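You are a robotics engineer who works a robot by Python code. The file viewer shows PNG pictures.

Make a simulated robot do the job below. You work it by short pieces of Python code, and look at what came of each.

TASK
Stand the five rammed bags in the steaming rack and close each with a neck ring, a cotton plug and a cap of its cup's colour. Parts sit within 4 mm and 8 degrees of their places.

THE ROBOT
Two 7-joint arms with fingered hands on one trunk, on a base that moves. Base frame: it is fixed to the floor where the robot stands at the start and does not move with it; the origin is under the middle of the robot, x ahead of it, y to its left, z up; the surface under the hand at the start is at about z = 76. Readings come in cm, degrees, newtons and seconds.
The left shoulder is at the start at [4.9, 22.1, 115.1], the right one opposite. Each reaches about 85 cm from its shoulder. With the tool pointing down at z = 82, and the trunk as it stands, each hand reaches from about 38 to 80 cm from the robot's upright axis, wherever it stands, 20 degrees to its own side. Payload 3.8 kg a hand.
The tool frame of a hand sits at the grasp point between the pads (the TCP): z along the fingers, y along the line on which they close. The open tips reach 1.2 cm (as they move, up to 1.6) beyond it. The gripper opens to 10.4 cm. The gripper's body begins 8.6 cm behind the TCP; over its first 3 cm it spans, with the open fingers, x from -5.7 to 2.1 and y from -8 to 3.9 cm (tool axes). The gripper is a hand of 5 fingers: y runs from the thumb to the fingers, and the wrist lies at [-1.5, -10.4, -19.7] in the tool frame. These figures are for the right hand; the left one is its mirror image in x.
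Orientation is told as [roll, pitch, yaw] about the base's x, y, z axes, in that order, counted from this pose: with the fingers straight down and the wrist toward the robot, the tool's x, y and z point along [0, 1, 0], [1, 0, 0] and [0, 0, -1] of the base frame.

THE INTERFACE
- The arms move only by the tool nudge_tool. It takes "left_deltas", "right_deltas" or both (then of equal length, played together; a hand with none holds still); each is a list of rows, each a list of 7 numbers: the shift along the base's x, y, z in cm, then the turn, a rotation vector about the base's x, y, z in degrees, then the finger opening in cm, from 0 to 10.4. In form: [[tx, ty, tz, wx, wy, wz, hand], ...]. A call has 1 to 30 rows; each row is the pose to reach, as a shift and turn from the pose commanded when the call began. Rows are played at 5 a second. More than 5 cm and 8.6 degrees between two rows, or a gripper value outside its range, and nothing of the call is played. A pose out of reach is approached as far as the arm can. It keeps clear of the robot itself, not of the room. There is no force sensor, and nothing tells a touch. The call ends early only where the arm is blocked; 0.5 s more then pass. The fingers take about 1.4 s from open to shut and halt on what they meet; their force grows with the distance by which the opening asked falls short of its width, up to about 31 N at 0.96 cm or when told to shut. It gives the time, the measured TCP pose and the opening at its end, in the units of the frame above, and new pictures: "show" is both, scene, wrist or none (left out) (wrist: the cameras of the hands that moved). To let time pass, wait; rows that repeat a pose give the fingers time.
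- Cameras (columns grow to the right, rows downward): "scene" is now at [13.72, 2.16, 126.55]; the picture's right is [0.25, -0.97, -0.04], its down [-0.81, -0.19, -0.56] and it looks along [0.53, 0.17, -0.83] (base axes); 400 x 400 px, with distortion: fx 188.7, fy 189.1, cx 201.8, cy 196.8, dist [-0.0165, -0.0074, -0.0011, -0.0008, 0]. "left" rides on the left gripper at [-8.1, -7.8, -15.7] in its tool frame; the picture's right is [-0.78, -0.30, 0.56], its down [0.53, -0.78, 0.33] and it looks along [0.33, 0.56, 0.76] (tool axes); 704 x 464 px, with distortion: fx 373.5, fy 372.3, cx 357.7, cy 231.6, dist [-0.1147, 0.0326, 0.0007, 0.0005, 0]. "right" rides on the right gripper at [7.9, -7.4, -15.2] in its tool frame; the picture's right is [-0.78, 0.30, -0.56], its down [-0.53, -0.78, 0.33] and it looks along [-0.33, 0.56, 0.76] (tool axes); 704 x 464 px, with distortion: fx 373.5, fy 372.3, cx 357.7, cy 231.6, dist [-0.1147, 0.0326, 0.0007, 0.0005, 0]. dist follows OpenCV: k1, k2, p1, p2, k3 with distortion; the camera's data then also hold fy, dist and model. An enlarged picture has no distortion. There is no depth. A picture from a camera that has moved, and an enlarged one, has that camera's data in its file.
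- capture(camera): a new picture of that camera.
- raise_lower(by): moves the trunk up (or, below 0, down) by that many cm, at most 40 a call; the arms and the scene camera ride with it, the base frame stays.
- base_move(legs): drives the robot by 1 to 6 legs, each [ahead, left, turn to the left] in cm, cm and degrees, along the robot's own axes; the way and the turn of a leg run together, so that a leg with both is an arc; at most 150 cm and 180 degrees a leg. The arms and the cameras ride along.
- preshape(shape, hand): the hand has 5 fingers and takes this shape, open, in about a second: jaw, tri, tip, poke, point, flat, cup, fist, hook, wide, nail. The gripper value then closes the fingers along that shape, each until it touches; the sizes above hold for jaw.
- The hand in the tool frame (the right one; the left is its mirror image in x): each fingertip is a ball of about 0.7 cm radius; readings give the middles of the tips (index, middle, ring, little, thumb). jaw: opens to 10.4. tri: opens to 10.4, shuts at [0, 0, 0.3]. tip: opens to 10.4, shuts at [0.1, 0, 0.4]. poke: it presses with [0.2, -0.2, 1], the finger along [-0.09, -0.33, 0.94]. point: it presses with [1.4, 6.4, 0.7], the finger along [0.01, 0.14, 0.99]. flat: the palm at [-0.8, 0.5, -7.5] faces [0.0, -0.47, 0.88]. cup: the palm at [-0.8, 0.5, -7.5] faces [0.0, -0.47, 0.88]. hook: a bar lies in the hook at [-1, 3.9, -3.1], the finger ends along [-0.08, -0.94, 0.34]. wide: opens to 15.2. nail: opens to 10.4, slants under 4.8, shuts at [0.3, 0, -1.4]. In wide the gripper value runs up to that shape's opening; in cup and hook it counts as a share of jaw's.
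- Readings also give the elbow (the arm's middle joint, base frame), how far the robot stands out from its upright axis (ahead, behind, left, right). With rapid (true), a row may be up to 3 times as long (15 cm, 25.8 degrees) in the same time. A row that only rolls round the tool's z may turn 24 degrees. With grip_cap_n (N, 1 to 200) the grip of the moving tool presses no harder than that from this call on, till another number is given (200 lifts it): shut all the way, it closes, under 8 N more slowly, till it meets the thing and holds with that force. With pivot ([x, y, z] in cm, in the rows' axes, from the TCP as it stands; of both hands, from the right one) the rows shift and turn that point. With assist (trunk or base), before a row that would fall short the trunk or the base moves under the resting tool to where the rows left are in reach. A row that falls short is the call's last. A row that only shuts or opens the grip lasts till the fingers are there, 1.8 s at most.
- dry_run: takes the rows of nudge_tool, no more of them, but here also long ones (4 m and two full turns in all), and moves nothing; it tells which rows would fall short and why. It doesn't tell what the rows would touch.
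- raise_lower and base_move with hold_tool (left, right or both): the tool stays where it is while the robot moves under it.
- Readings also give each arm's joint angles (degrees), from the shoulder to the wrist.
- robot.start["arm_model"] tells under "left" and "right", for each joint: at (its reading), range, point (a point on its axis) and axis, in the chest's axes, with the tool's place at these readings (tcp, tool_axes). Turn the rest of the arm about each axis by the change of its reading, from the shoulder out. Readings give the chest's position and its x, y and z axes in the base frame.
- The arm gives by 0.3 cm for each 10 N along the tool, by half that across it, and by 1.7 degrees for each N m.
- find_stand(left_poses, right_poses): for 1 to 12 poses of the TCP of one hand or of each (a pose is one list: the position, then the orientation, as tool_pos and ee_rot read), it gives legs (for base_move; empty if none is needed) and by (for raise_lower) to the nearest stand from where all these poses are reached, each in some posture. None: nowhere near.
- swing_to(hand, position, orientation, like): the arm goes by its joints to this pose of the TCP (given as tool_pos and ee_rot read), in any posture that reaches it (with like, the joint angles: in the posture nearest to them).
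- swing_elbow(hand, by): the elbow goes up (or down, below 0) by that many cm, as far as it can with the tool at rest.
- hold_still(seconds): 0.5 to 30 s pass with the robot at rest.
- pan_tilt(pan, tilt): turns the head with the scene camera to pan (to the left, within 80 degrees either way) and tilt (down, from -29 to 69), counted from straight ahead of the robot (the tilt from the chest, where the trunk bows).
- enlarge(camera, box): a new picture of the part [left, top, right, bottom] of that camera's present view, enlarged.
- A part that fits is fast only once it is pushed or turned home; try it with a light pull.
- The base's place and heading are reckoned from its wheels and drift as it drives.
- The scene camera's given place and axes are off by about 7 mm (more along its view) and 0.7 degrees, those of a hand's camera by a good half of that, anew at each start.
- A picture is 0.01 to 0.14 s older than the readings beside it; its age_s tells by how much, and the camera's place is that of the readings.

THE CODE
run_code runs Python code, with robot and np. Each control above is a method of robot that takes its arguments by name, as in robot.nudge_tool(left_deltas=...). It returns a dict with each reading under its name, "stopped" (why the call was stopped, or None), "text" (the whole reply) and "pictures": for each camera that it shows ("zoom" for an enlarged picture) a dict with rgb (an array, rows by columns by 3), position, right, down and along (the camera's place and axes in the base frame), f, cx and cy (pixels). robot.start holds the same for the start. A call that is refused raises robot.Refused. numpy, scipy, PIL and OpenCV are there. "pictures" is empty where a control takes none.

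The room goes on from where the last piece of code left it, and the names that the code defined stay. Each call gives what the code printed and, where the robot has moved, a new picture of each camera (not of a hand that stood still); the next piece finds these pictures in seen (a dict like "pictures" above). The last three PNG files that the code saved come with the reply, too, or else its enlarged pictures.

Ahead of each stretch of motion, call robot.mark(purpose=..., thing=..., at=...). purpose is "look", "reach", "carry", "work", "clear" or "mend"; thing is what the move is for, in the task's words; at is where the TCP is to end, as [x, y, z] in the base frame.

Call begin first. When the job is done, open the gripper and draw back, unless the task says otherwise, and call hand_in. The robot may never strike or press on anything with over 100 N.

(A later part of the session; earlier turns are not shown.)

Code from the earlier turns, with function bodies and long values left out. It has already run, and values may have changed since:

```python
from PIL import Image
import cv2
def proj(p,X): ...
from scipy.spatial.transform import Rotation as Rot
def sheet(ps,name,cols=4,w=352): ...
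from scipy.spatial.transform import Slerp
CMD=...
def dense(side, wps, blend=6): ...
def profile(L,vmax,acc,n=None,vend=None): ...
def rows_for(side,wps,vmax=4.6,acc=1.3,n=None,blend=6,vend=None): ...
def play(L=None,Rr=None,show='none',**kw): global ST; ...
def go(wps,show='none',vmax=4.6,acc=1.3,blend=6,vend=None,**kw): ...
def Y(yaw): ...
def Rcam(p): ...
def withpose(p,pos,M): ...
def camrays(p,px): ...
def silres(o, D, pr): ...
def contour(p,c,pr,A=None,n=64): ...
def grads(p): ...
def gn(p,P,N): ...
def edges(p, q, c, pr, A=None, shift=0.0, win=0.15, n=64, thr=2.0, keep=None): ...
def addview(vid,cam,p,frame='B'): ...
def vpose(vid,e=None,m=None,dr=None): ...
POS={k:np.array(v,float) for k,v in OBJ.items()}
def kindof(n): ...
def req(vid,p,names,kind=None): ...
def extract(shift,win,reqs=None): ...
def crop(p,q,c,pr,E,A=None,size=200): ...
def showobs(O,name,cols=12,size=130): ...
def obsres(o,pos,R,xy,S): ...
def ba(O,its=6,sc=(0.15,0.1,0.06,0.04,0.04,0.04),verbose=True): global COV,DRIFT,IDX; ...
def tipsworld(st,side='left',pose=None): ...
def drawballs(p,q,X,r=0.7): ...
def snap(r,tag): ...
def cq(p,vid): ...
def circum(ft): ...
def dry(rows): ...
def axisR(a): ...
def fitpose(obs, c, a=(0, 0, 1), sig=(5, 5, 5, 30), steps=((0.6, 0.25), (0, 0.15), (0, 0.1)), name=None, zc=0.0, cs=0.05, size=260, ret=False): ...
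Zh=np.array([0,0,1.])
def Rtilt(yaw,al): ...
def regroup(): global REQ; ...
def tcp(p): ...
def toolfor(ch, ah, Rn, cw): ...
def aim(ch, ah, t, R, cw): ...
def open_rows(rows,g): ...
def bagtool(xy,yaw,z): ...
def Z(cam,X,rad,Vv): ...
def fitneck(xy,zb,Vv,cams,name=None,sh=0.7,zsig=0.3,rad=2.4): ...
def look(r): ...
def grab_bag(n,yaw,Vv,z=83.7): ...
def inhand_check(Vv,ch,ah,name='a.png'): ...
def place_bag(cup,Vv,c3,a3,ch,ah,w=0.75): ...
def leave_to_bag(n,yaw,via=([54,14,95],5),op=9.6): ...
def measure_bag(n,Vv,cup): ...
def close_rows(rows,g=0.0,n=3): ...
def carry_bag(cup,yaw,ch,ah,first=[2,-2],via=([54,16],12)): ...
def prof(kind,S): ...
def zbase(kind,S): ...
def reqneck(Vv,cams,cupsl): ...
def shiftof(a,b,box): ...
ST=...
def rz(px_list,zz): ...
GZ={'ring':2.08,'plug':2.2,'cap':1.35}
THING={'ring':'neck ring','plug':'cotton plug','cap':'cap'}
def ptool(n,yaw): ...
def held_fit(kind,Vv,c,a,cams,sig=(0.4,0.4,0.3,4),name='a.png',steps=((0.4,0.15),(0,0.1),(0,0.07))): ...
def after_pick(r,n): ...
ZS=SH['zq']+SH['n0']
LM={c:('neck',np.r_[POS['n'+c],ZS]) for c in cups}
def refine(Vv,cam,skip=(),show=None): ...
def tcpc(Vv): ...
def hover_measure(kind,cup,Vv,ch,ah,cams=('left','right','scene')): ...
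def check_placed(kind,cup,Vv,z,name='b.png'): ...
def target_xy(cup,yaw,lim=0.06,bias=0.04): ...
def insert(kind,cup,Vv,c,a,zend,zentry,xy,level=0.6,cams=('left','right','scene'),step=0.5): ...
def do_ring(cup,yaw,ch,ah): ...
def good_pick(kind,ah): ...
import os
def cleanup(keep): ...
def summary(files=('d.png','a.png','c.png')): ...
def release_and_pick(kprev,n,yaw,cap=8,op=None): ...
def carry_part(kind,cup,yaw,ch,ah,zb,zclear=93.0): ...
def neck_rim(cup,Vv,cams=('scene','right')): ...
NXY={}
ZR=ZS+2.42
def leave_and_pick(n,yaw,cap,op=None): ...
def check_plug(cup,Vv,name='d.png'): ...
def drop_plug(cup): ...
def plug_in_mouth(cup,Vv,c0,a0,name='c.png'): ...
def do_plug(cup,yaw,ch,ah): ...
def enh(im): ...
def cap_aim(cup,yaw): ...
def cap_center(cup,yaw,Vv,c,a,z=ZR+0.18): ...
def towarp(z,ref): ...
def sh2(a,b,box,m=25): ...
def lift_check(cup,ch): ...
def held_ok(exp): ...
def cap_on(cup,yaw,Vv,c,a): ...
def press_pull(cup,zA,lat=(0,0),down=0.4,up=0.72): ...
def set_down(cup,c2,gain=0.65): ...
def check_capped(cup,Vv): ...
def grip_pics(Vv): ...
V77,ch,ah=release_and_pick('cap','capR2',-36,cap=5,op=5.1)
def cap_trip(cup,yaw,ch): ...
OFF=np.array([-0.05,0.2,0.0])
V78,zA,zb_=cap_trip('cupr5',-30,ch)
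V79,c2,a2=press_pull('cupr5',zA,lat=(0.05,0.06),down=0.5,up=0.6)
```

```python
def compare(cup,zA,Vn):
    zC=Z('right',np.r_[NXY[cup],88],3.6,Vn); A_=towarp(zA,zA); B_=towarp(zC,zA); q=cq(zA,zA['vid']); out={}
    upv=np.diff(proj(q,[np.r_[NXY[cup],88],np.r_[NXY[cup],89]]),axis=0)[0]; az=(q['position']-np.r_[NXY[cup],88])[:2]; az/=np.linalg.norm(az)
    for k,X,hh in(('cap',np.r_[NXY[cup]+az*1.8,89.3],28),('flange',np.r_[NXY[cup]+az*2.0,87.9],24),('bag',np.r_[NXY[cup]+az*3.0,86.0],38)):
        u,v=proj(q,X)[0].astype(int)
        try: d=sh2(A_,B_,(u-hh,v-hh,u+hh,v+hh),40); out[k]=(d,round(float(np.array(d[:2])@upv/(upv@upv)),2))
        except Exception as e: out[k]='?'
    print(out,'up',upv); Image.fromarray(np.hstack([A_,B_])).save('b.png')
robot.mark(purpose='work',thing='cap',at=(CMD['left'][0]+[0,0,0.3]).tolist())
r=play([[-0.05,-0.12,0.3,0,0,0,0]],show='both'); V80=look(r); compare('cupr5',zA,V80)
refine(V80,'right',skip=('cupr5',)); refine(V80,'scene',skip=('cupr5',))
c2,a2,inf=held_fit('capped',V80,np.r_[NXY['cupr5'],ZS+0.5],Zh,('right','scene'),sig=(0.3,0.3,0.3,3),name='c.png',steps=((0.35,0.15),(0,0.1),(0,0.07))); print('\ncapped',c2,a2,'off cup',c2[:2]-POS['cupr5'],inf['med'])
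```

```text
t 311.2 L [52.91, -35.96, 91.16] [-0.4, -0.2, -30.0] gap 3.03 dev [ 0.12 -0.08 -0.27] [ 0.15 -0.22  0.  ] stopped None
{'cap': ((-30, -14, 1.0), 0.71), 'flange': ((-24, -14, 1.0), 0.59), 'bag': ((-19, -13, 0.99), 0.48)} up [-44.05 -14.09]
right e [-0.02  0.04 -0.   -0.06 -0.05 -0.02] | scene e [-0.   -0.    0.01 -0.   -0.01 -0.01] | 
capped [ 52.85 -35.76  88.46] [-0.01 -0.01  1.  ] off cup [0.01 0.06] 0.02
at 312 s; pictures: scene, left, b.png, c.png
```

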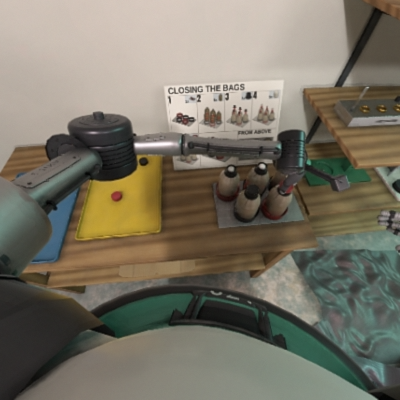

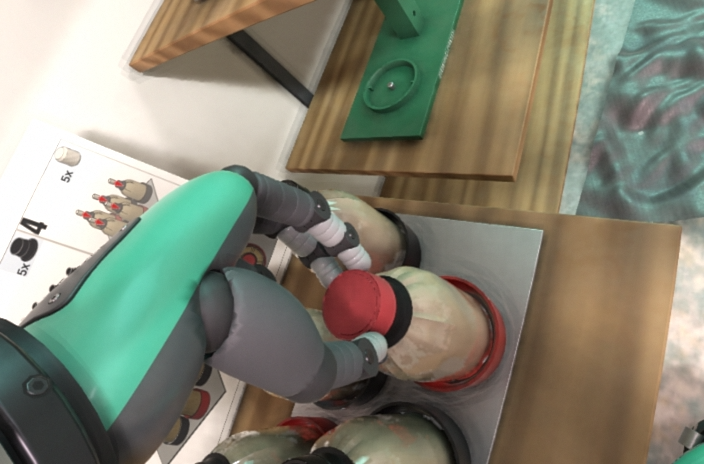

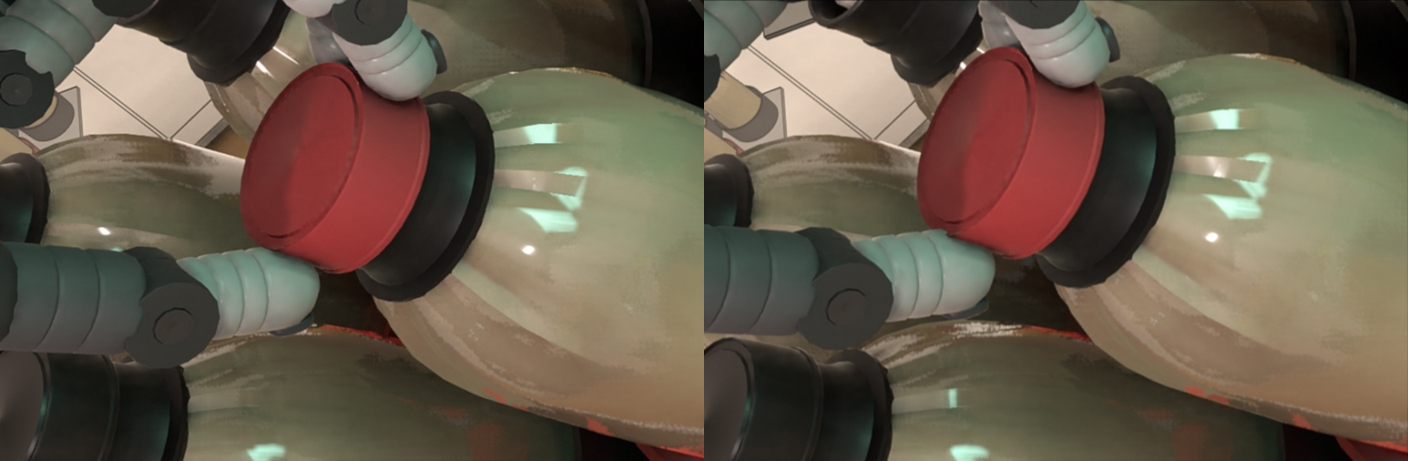

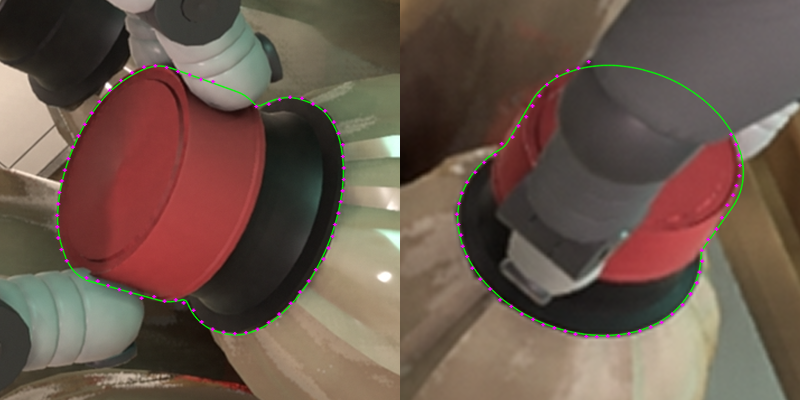

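```python
set_down('cupr5',c2)
V81,ch,ah=release_and_pick('cap','capK2',12,cap=5); check_capped('cupr5',V81); grip_pics(V81)
```

```text
t 312.3 L [52.83, -35.94, 90.58] [-0.6, -0.3, -30.2] gap 3.04 dev [ 0.04 -0.06 -0.05] [-0.07 -0.2  -0.2 ] stopped None
21 every row is in reach
t 314.5 L [52.87, -36.07, 90.6] [-0.5, -0.2, -30.2] gap 5.37 dev [ 0.08 -0.19 -0.03] [ 0.06 -0.17 -0.2 ] stopped None
t 320.2 L [64.21, 17.69, 77.82] [0.1, -0.1, 12.0] gap 3.13 dev [-0.01 -0.21  0.17] [ 0.12 -0.08  0.  ] stopped None
tips [[-0.94, 2.22, 0.33], [0.88, 2.22, 0.41], [0.01, -2.49, 0.28]] centre [-0.03 -0.05] r 1.74
moved [-0.24 -0.27 -0.04] axis [0.01 0.   1.  ] in hand [ 0.05 -0.17  1.38] [ 0.    0.01 -1.  ] 0.027
tcp err [ 0.04 -0.26  0.01] [58.9, 53.2, -84.5, 69.1, 45.4, -33.5, 52.4]
scene e [-0.    0.    0.01 -0.01  0.    0.01] | right e [-0.02  0.03 -0.01 -0.06 -0.05 -0.01] | 
cupr5 capped at [ 52.7  -35.93  87.92] tilt 0.5 off neck [ 0.01 -0.24] off cup [-0.14 -0.11] 0.018
at 320 s; pictures: scene, left, a.png, d.png, b.png
```

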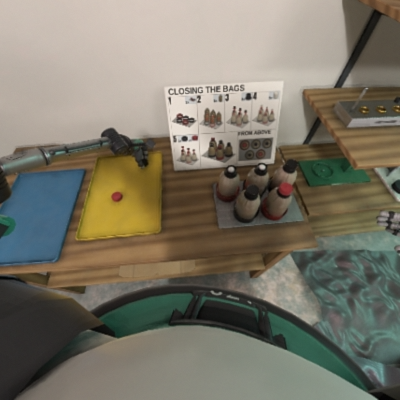

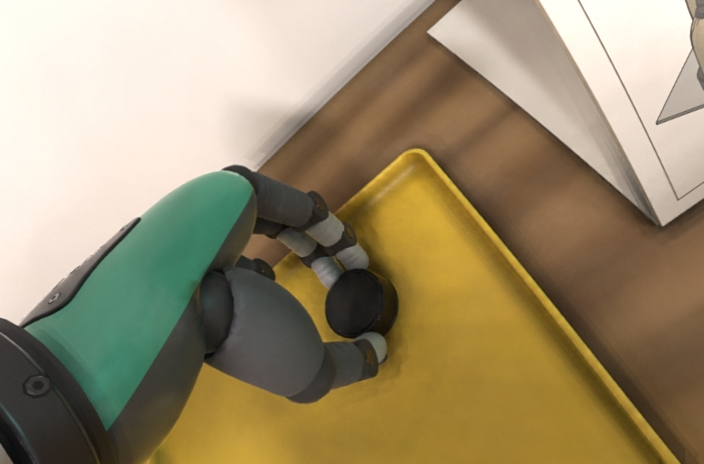

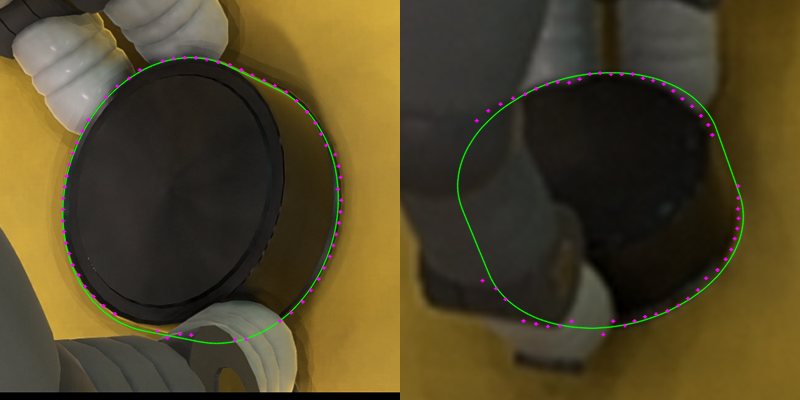

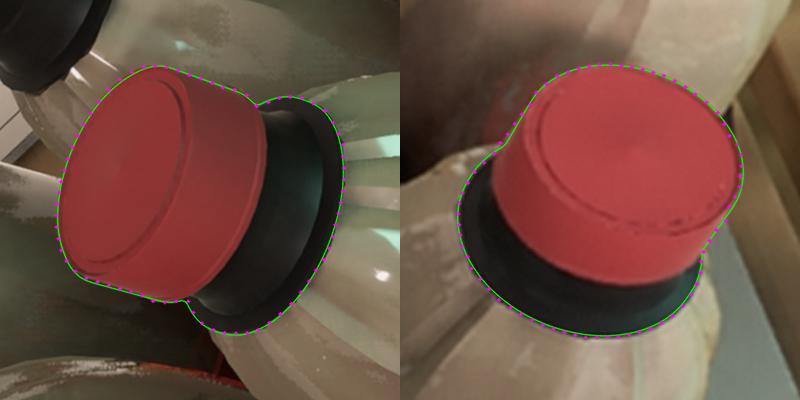

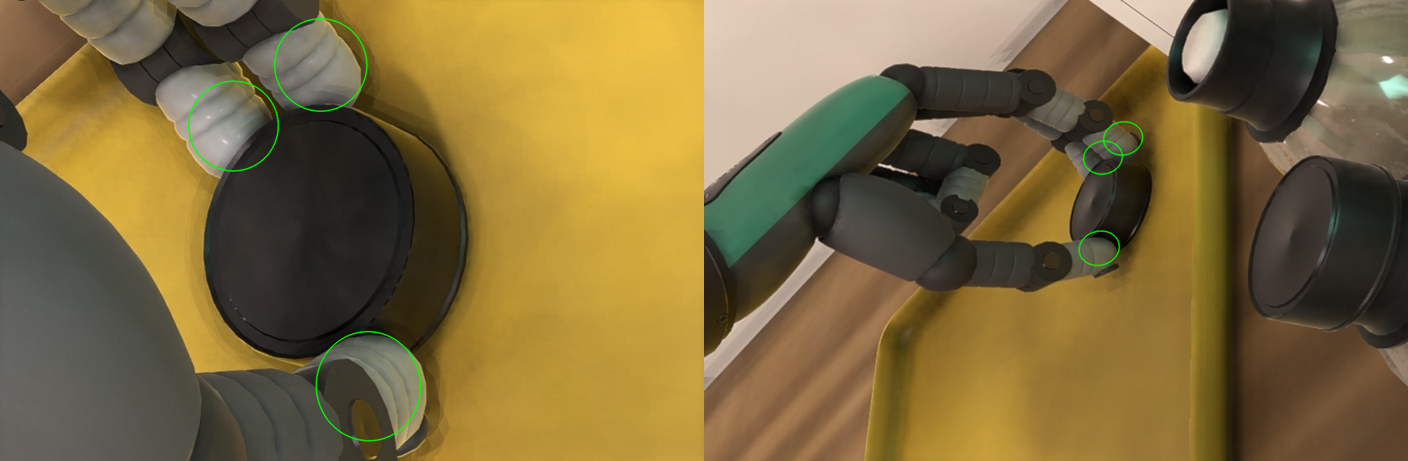

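```python
def carry_part(kind,cup,yaw,ch,ah,zb,zclear=93.0):
    p0=CMD['left'][0].copy(); R0_=CMD['left'][1]; hv,Rh=toolfor(ch,ah,Y(yaw),np.r_[LM[cup][1][:2],zb]); hv=hv+OFF
    robot.mark(purpose='carry',thing=THING[kind],at=(hv-[0,0,2]).tolist())
    zt_=zclear+ch[2]; d=hv[:2]-p0[:2]; L_=np.linalg.norm(d); d/=L_
    s1=max(0.25*L_,min(L_-8,(-6-p0[1])/d[1]))*0.8; Rm=Slerp([0,1],Rot.from_matrix([R0_,Rh]))([s1/L_])[0].as_matrix(); m=p0[:2]+d*s1; m[0]=np.clip(m[0],50,58.5)
    rows=rows_for('left',[(p0+[0,0,5.5],R0_,0,3),(np.r_[m,zt_+0.3],Rm,0,10),(np.r_[hv[:2],zt_],Rh,0,1.8),(hv,Rh,0)],vmax=4.4,acc=1.1,vend=0.4)
    if not dry(rows): raise RuntimeError
    r=play(rows,show='both'); print(np.array(r['left_fingertips'])[[0,1,4]].tolist(),r['left_joint angles']); return look(r)
OFF=np.array([-0.05,0.15,0.08])
V82,zA,zb_=cap_trip('cupk2',-22,ch)
```

```text
17 every row is in reach
t 324.0 L [59.87, -28.66, 92.22] [0.2, -0.1, -22.1] gap 3.04 dev [-0.03 -0.14 -0.03] [ 0.15 -0.17 -0.1 ] stopped None
[[-0.92, 2.2, 0.44], [0.88, 2.22, 0.41], [0.01, -2.49, 0.28]] [73.6, 15.1, -85.9, 84.4, 41.7, -63.2, 54.5]
r 1.736250478319813
left e [ 0.02  0.05 -0.01 -0.04  0.02  0.01] | right e [-0.02  0.04 -0.   -0.07 -0.05 -0.02] | scene e [-0.   -0.01  0.   -0.   -0.01 -0.01] | 
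pred [ 59.92 -28.74  90.83] fit [ 59.8  -28.7   90.72] axis [ 0.07 -0.01  1.  ] target [ 59.8  -28.56  87.88] off [-0.01 -0.14  2.84] in hand [ 0.04 -0.3   1.49] [ 0.02  0.07 -1.  ] 0.036 [0.02 0.02 0.01 0.55 0.69]
static cams [ 59.76 -28.69  90.72] [ 0.07 -0.01  1.  ]
t 325.4 L [59.9, -28.49, 90.77] [0.2, -1.9, -22.0] gap 3.06 dev [ 0.04 -0.16  0.28] [-0.21 -0.23  0.  ] stopped None
[[-0.92, 2.2, 0.44], [0.82, 2.19, 0.39], [0.01, -2.49, 0.28]] pred [ 59.64 -28.34  89.16]
right e [-0.01  0.03 -0.   -0.06 -0.04 -0.02] | 
capped [ 59.77 -28.42  87.86] [0.   0.01 1.  ] [-0.01  0.07] 0.027
at 325 s; pictures: scene, left, d.png, c.png, b.png
```

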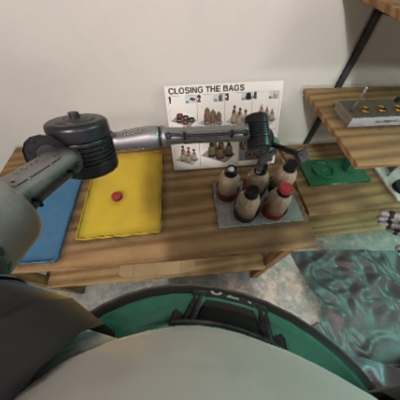

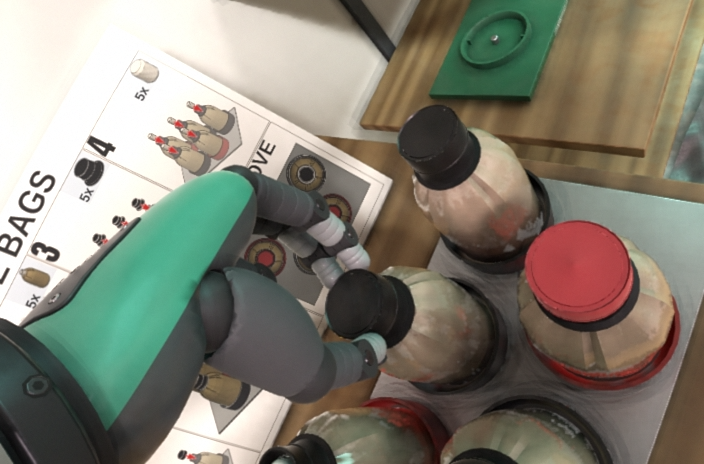

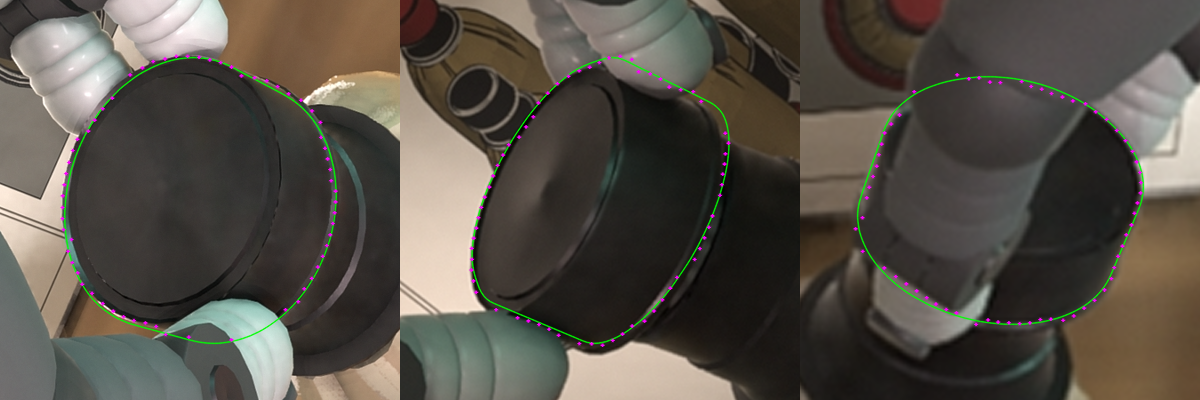

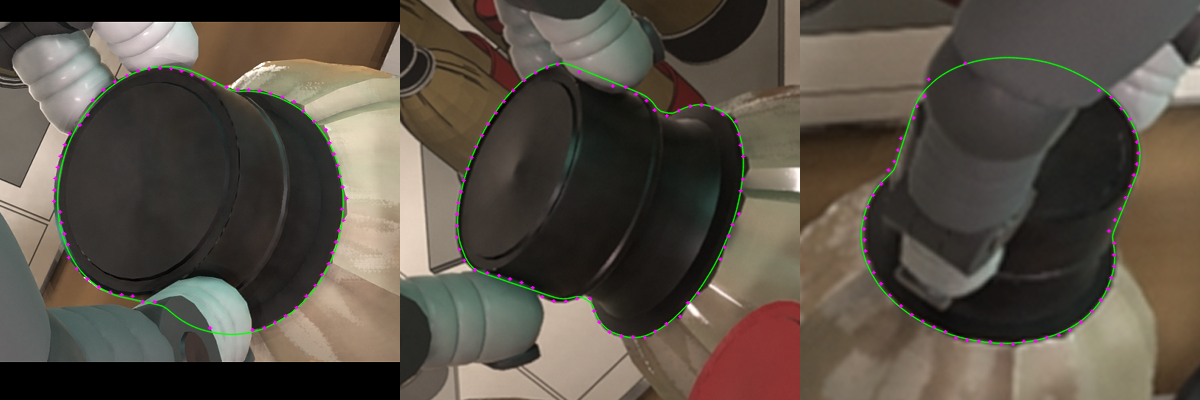

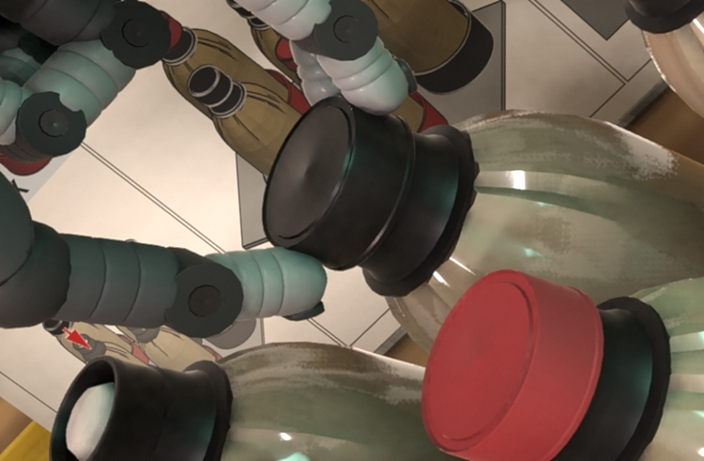

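```python
V83,c2,a2=press_pull('cupk2',zA,lat=(0.0,0.0),down=0.42,up=0.85); compare('cupk2',zA,V83)
```

```text
t 326.8 L [59.91, -28.41, 91.15] [0.3, -1.8, -22.0] gap 2.9 dev [ 0.05 -0.08 -0.19] [-0.08 -0.17  0.  ] stopped None
[[-0.92, 2.2, 0.44], [0.91, 2.15, 0.32], [0.01, -2.49, 0.28]]
{'cap': ((-19, -7, 0.98), 0.48), 'flange': ((-17, -7, 0.99), 0.44), 'bag': ((-13, -7, 0.93), 0.35)} camera moved [0.03 0.   0.  ]
right e [-0.02  0.03 -0.   -0.06 -0.05 -0.01] | scene e [ 0.   -0.01  0.01 -0.   -0.01 -0.01] | 
capped [ 59.84 -28.36  88.27] [-0.01  0.    1.  ] off cup [0.01 0.  ] 0.028
{'cap': ((-19, -5, 0.94), 0.46), 'flange': ((-17, -7, 0.99), 0.44), 'bag': ((-13, -7, 0.93), 0.35)} up [-39.45 -14.81]
at 327 s; pictures: scene, left, c.png, b.png
```

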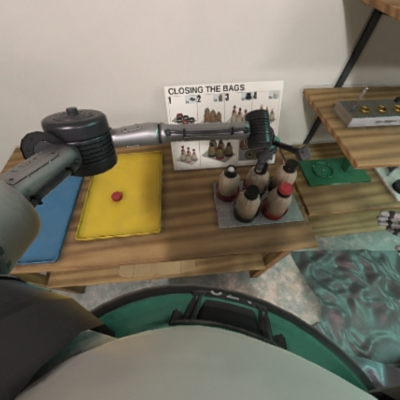

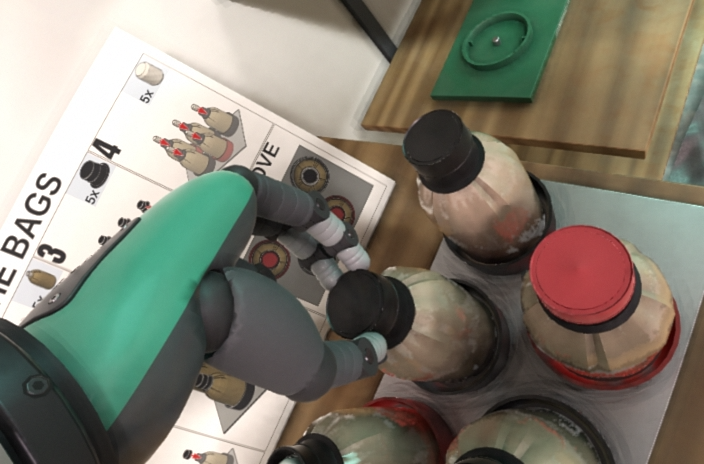

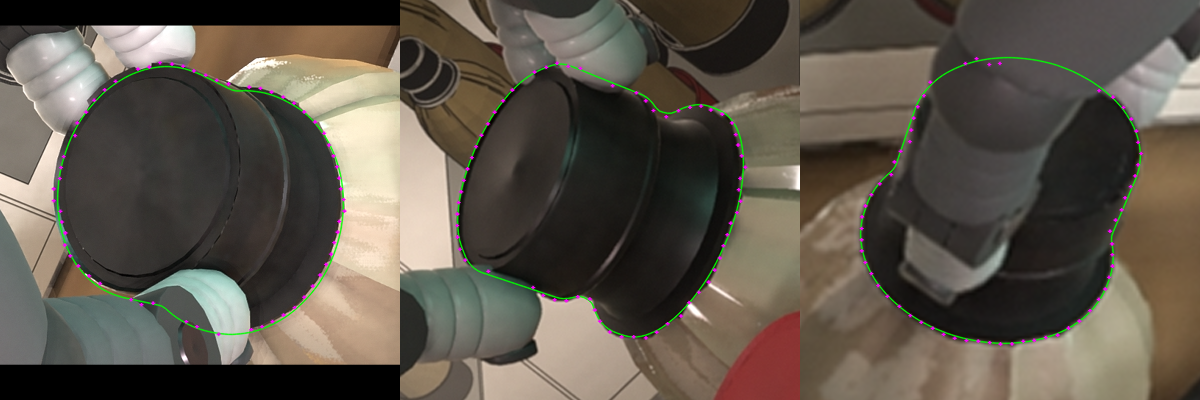

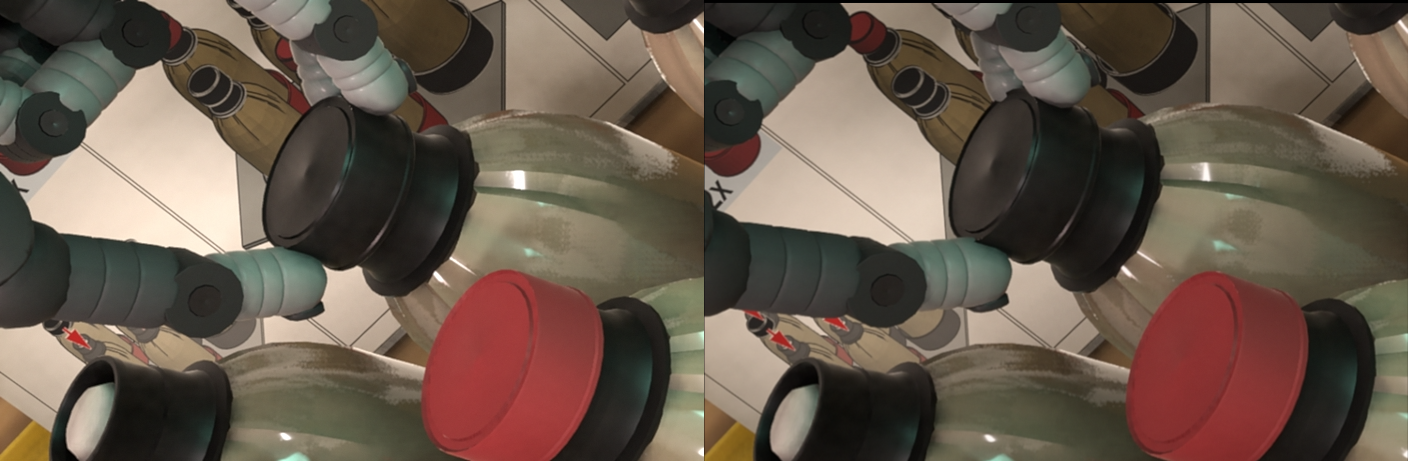

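```python
set_down('cupk2',c2)
V84,ch,ah=release_and_pick('cap','capR1',15,cap=5); check_capped('cupk2',V84); grip_pics(V84)
```

```text
t 327.5 L [60.01, -28.59, 90.72] [0.3, -1.8, -22.0] gap 2.9 dev [ 0.15 -0.26 -0.01] [-0.08 -0.17  0.  ] stopped None
20 every row is in reach
t 329.1 L [60.07, -28.63, 90.92] [0.3, -1.9, -22.0] gap 5.3 dev [ 0.21 -0.3   0.19] [-0.12 -0.26  0.  ] stopped None
t 334.6 L [45.71, 21.2, 77.64] [-0.2, 0.0, 14.7] gap 3.07 dev [-0.02  0.12 -0.01] [-0.19 -0.05 -0.3 ] stopped None
tips [[-0.89, 2.27, 0.45], [0.91, 2.07, 0.46], [0.01, -2.45, 0.24]] centre [-0.24 -0.05] r 1.71
moved [-0.27 -0.02 -0.04] axis [-0.02 -0.02  1.  ] in hand [-0.09 -0.15  1.53] [-0.02 -0.02 -1.  ] 0.032
tcp err [-0.05  0.13  0.17] [48.8, 83.9, -90.9, 106.8, 15.6, -32.6, 87.2]
scene e [-0.   -0.01  0.01 -0.   -0.01 -0.01] | right e [-0.03  0.03 -0.   -0.07 -0.05 -0.02] | 
cupk2 capped at [ 59.98 -28.5   87.88] tilt 0.1 off neck [ 0.23 -0.01] off cup [ 0.15 -0.14] 0.022
at 335 s; pictures: scene, left, a.png, d.png, b.png
```

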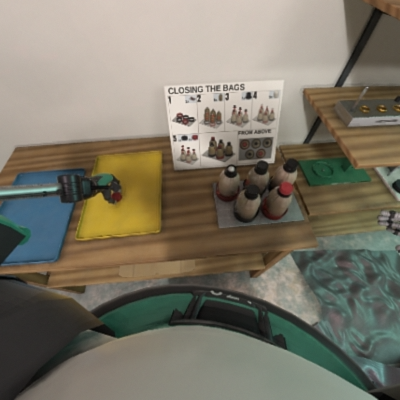

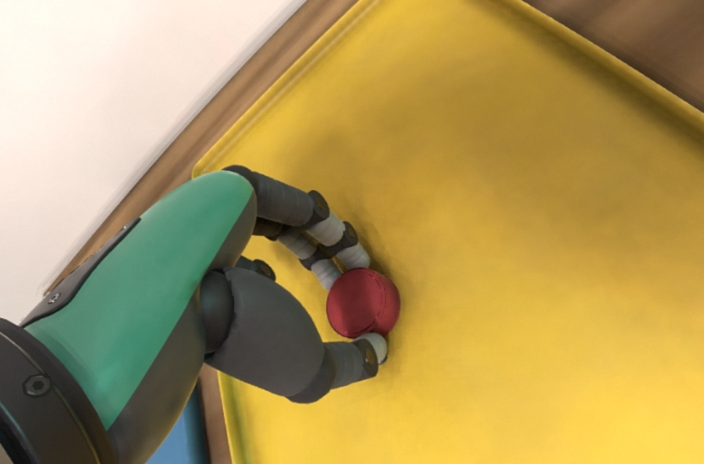

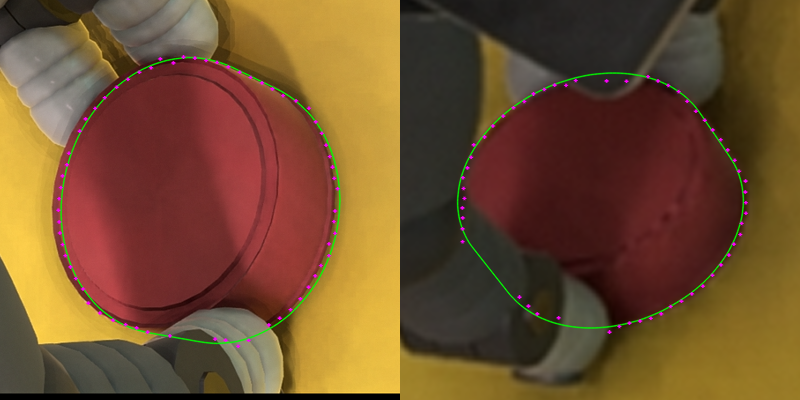

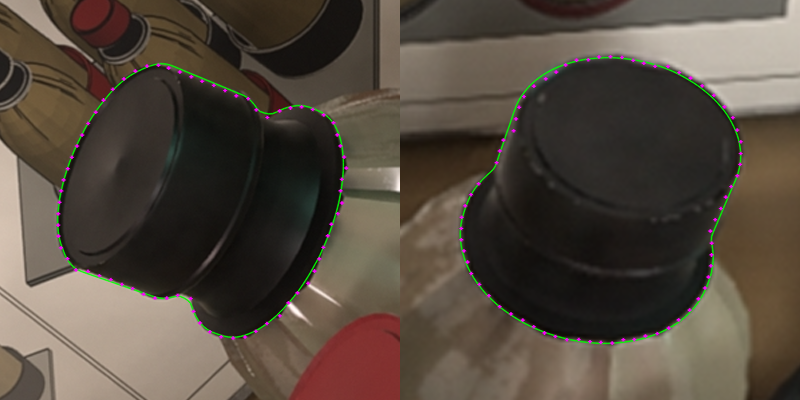

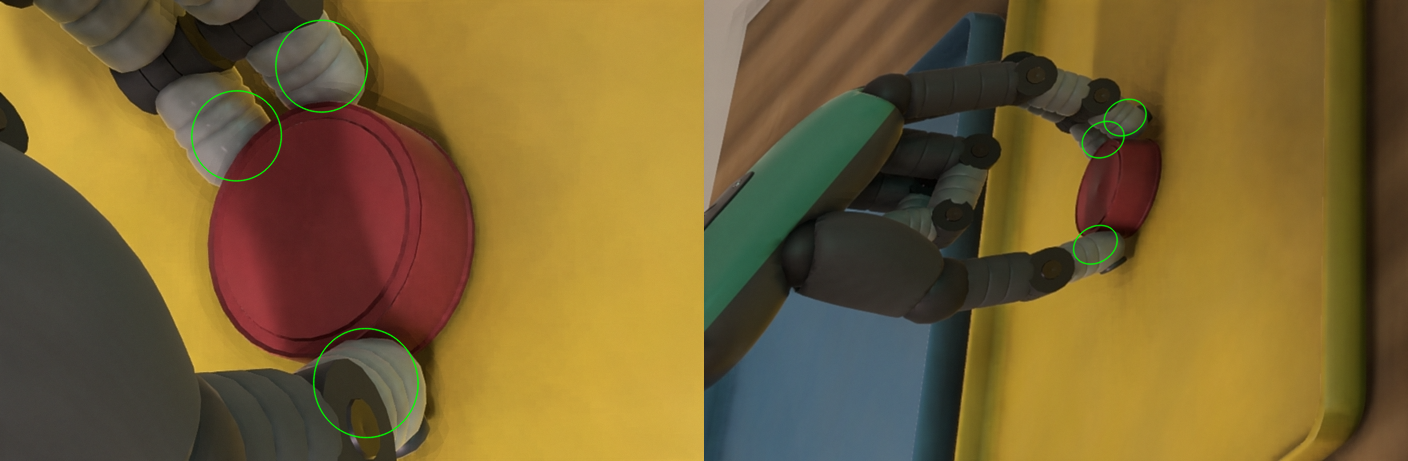

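```python
V85,zA,zb_=cap_trip('cupr1',-18,np.array([-0.08,-0.2,1.43]))
```

```text
16 every row is in reach
t 338.2 L [56.92, -18.88, 92.37] [-0.1, -0.3, -18.1] gap 2.85 dev [ 0.1  -0.03  0.07] [-0.19 -0.25 -0.1 ] stopped None
[[-0.89, 2.27, 0.45], [0.94, 1.92, 0.42], [0.01, -2.45, 0.24]] [72.2, 34.3, -86.3, 103.5, 39.9, -64.1, 59.3]
r 1.7030349137080425
left e [ 0.05  0.06  0.04 -0.05  0.04  0.06] | right e [-0.03  0.04 -0.   -0.06 -0.06 -0.01] | scene e [-0.01 -0.01  0.   -0.   -0.01 -0.  ] | 
pred [ 56.75 -19.06  90.91] fit [ 56.52 -19.41  90.62] axis [ 0.02 -0.01  1.  ] target [ 56.66 -19.02  87.91] off [-0.14 -0.39  2.71] in hand [-0.49 -0.31  1.72] [ 0.    0.03 -1.  ] 0.021 [0.02 0.02 0.01 0.36 0.58]
static cams [ 56.5  -19.43  90.63] [ 0.02 -0.01  1.  ]
t 339.6 L [57.01, -18.54, 90.68] [0.3, -0.8, -18.1] gap 2.85 dev [ 0.02 -0.15  0.06] [ 0.17 -0.38 -0.1 ] stopped None
[[-0.89, 2.27, 0.45], [0.94, 1.92, 0.42], [0.01, -2.45, 0.24]] pred [ 56.62 -19.01  88.91]
right e [-0.03  0.03 -0.   -0.06 -0.04 -0.02] | 
capped [ 56.67 -19.03  87.87] [0. 0. 1.] [-0.03 -0.1 ] 0.027
at 340 s; pictures: scene, left, d.png, c.png, b.png
```

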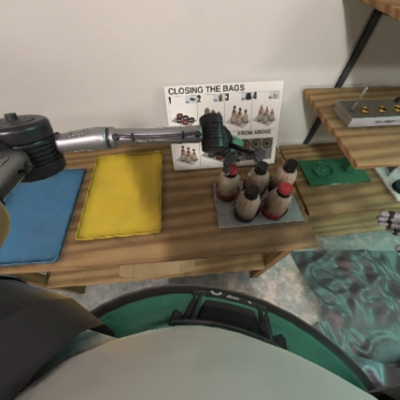

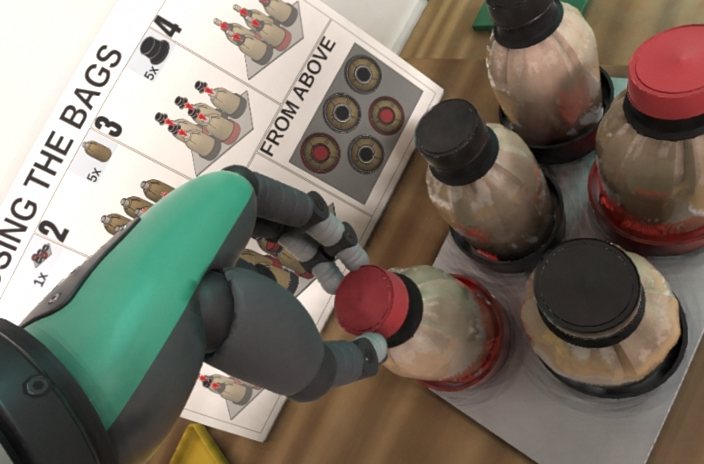

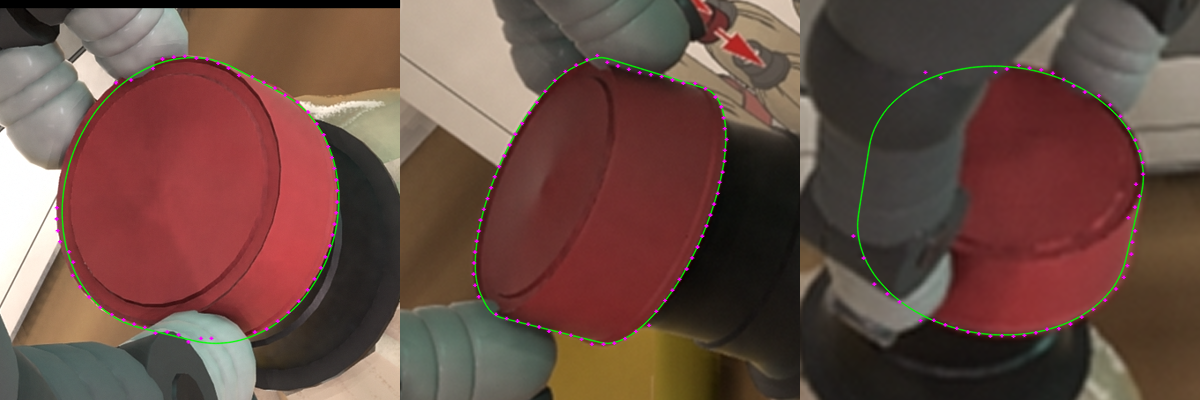

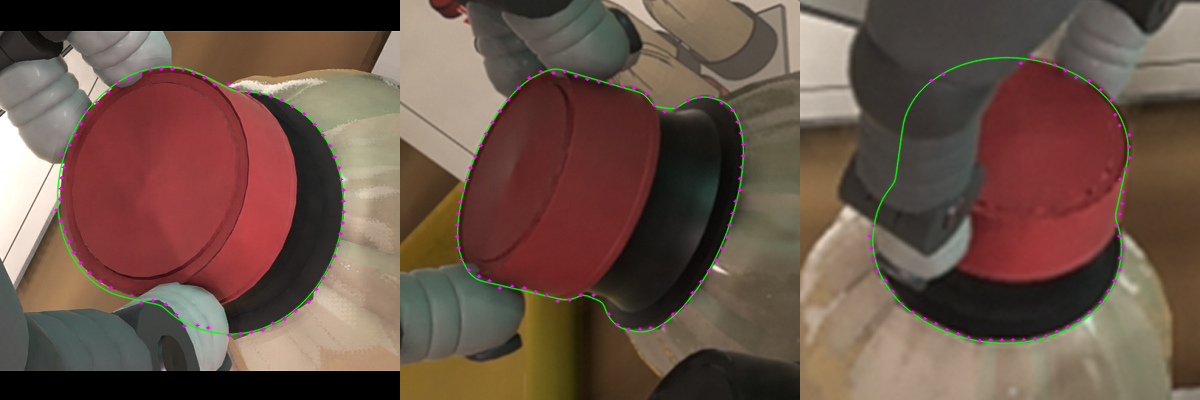

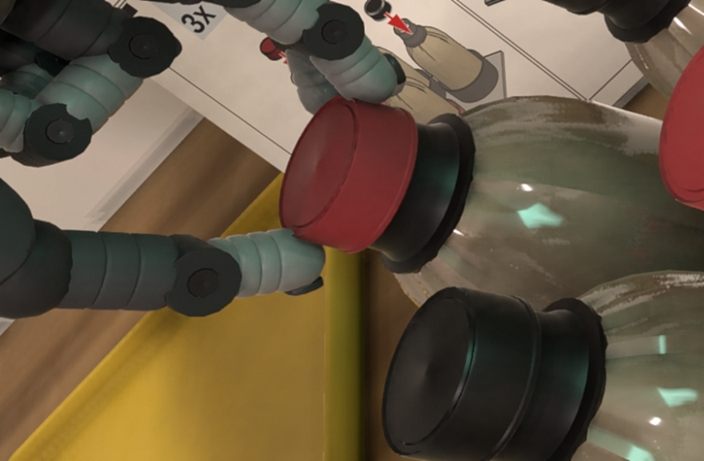

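```python
V86,c2,a2=press_pull('cupr1',zA,lat=(0.04,0.08),down=0.65,up=0.55); compare('cupr1',zA,V86)
```

```text
t 341.1 L [57.02, -18.45, 90.96] [0.2, -0.7, -18.1] gap 2.76 dev [-0.01 -0.14 -0.21] [ 0.11 -0.25 -0.1 ] stopped None
[[-0.89, 2.27, 0.45], [0.94, 1.92, 0.42], [0.12, -2.41, 0.29]]
{'cap': ((-12, 1, 0.93), 0.28), 'flange': ((-9, -1, 1.0), 0.22), 'bag': ((-10, 1, 0.98), 0.23)} camera moved [0.04 0.   0.  ]
right e [-0.03  0.04 -0.   -0.06 -0.05 -0.02] | pose moved scene [0.03 0.   0.  ]
scene e [-0.01 -0.01  0.01 -0.   -0.01  0.  ] | 
capped [ 56.8  -18.86  88.05] [-0.01 -0.02  1.  ] off cup [ 0.01 -0.01] 0.028
{'cap': ((-11, -1, 1.0), 0.27), 'flange': ((-9, -1, 1.0), 0.22), 'bag': ((-10, 1, 0.98), 0.23)} up [-39.08 -10.07]
at 341 s; pictures: scene, c.png, b.png
```

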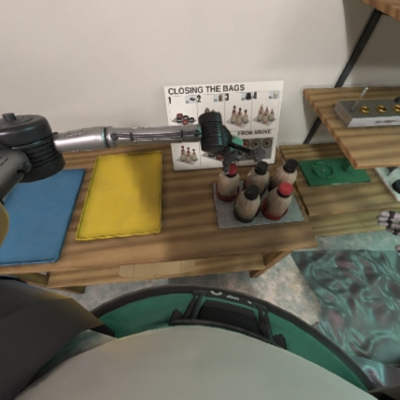

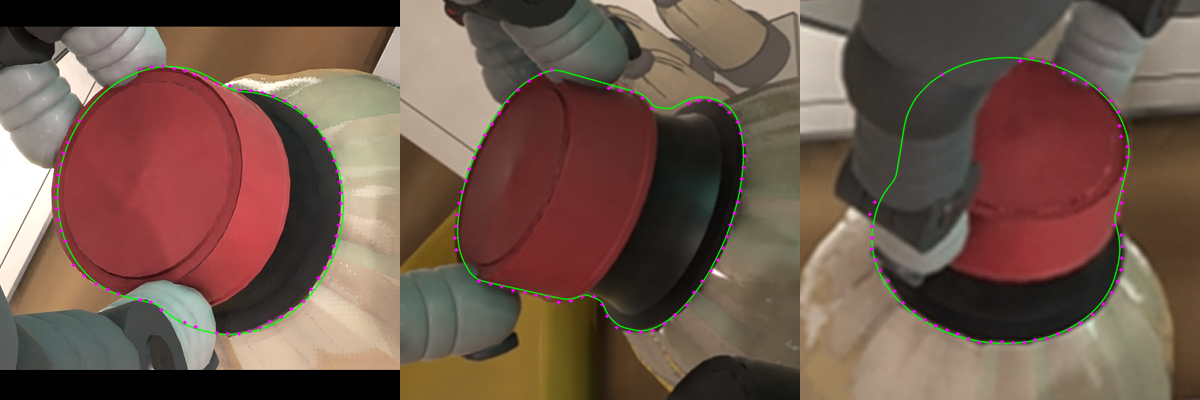

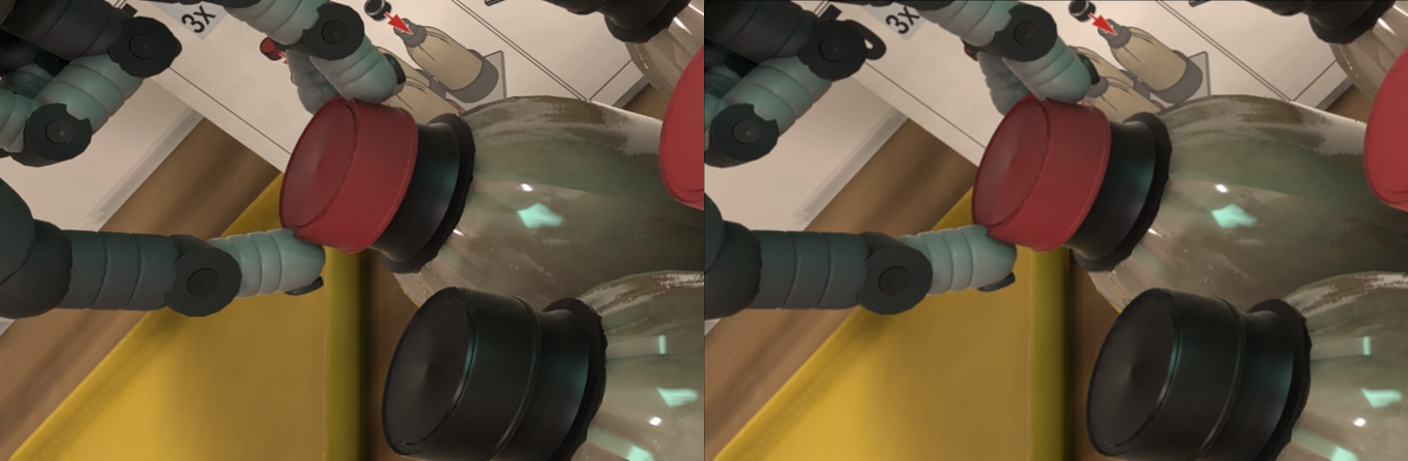

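```python
A_=cv2.resize(np.asarray(V85['left']['rgb']).astype(np.uint8),None,fx=4,fy=4,interpolation=cv2.INTER_CUBIC); B_=cv2.resize(np.asarray(V86['left']['rgb']).astype(np.uint8),None,fx=4,fy=4,interpolation=cv2.INTER_CUBIC)
for k,b in dict(cap=(375,275,408,320),flange=(408,285,428,335),bagedge=(415,258,465,290),baglow=(455,310,490,370),cuprim=(490,300,512,370),plate=(430,385,500,450)).items(): print(k,np.array(sh2(A_,B_,tuple(4*x for x in b),30))*[.25,.25,1])
Image.fromarray(np.hstack([A_[960:1680,1280:2100],B_[960:1680,1280:2100]])).save('a.png')
```

```text
cap [-0.5  -1.    0.95]
flange [ 0.75 -1.5   0.99]
bagedge [ 1.75 -0.25  0.97]
baglow [2.   0.   0.97]
cuprim [ 2.25 -1.5   0.92]
plate [ 2.5  -2.    0.99]
at 341 s; pictures: a.png
```

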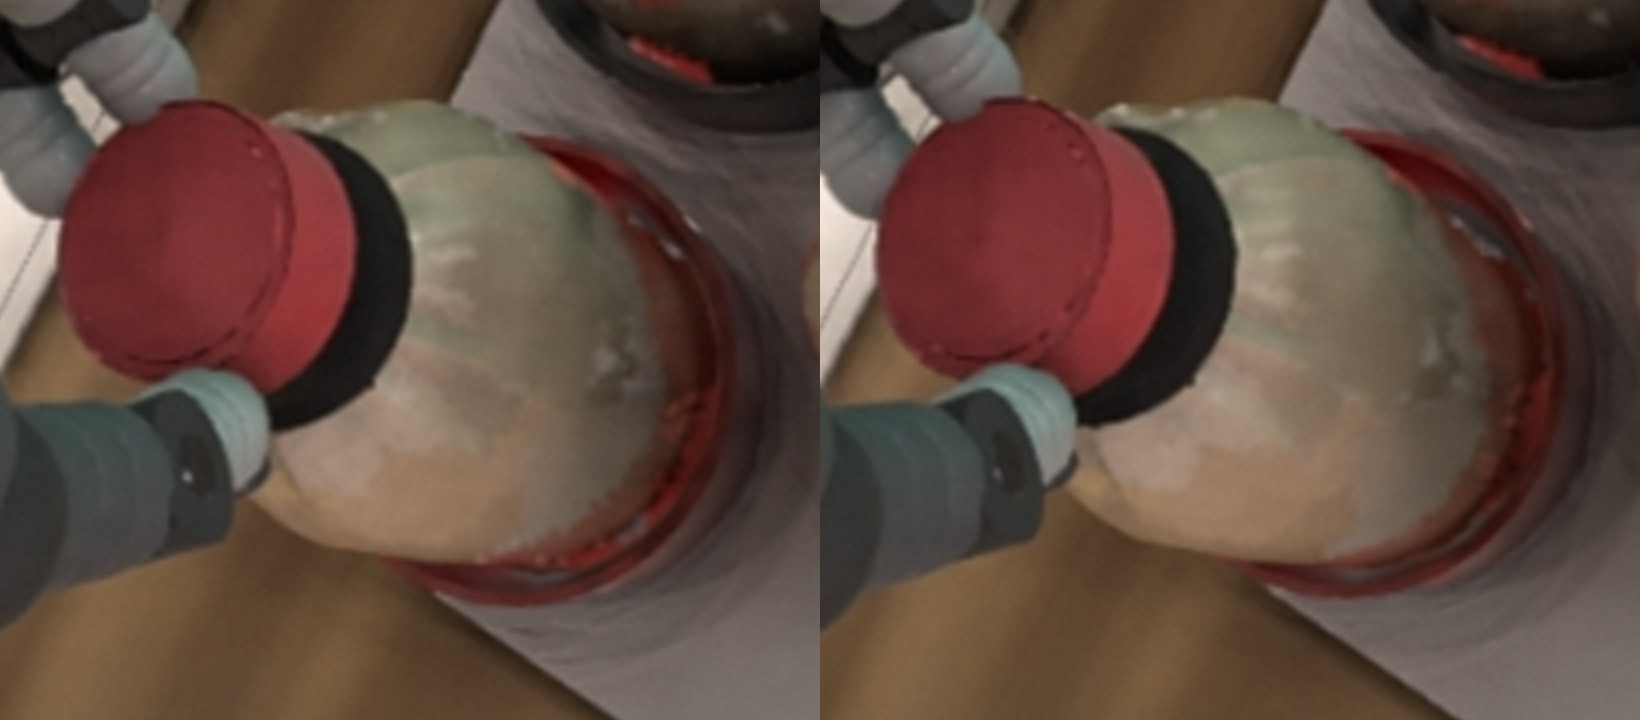

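```python
robot.mark(purpose='work',thing='cap',at=(CMD['left'][0]+[0,0,0.3]).tolist())
r=play([[0,0,0.32,0,0,0,0]],show='both'); V87=look(r); compare('cupr1',zA,V87)
refine(V87,'right',skip=('cupr1',)); refine(V87,'scene',skip=('cupr1',))
c2,a2,inf=held_fit('capped',V87,np.r_[NXY['cupr1'],ZS+0.5],Zh,('right','scene'),sig=(0.3,0.3,0.3,3),name='c.png',steps=((0.35,0.15),(0,0.1),(0,0.07))); print('\ncapped',c2,a2,'off cup',c2[:2]-POS['cupr1'],inf['med'])
```

```text
t 341.9 L [57.19, -18.42, 91.43] [0.2, -0.7, -18.1] gap 2.69 dev [ 0.16 -0.11 -0.06] [ 0.11 -0.25 -0.1 ] stopped None
{'cap': ((-24, -4, 1.0), 0.6), 'flange': ((-21, -5, 1.0), 0.53), 'bag': ((-21, -2, 0.98), 0.52)} up [-39.08 -10.07]
right e [-0.03  0.04 -0.   -0.06 -0.04 -0.01] | scene e [-0.   -0.01  0.01 -0.   -0.01 -0.  ] | 
capped [ 56.72 -18.92  88.39] [ 0.   -0.02  1.  ] off cup [-0.08 -0.07] 0.024
at 342 s; pictures: scene, left, b.png, c.png
```

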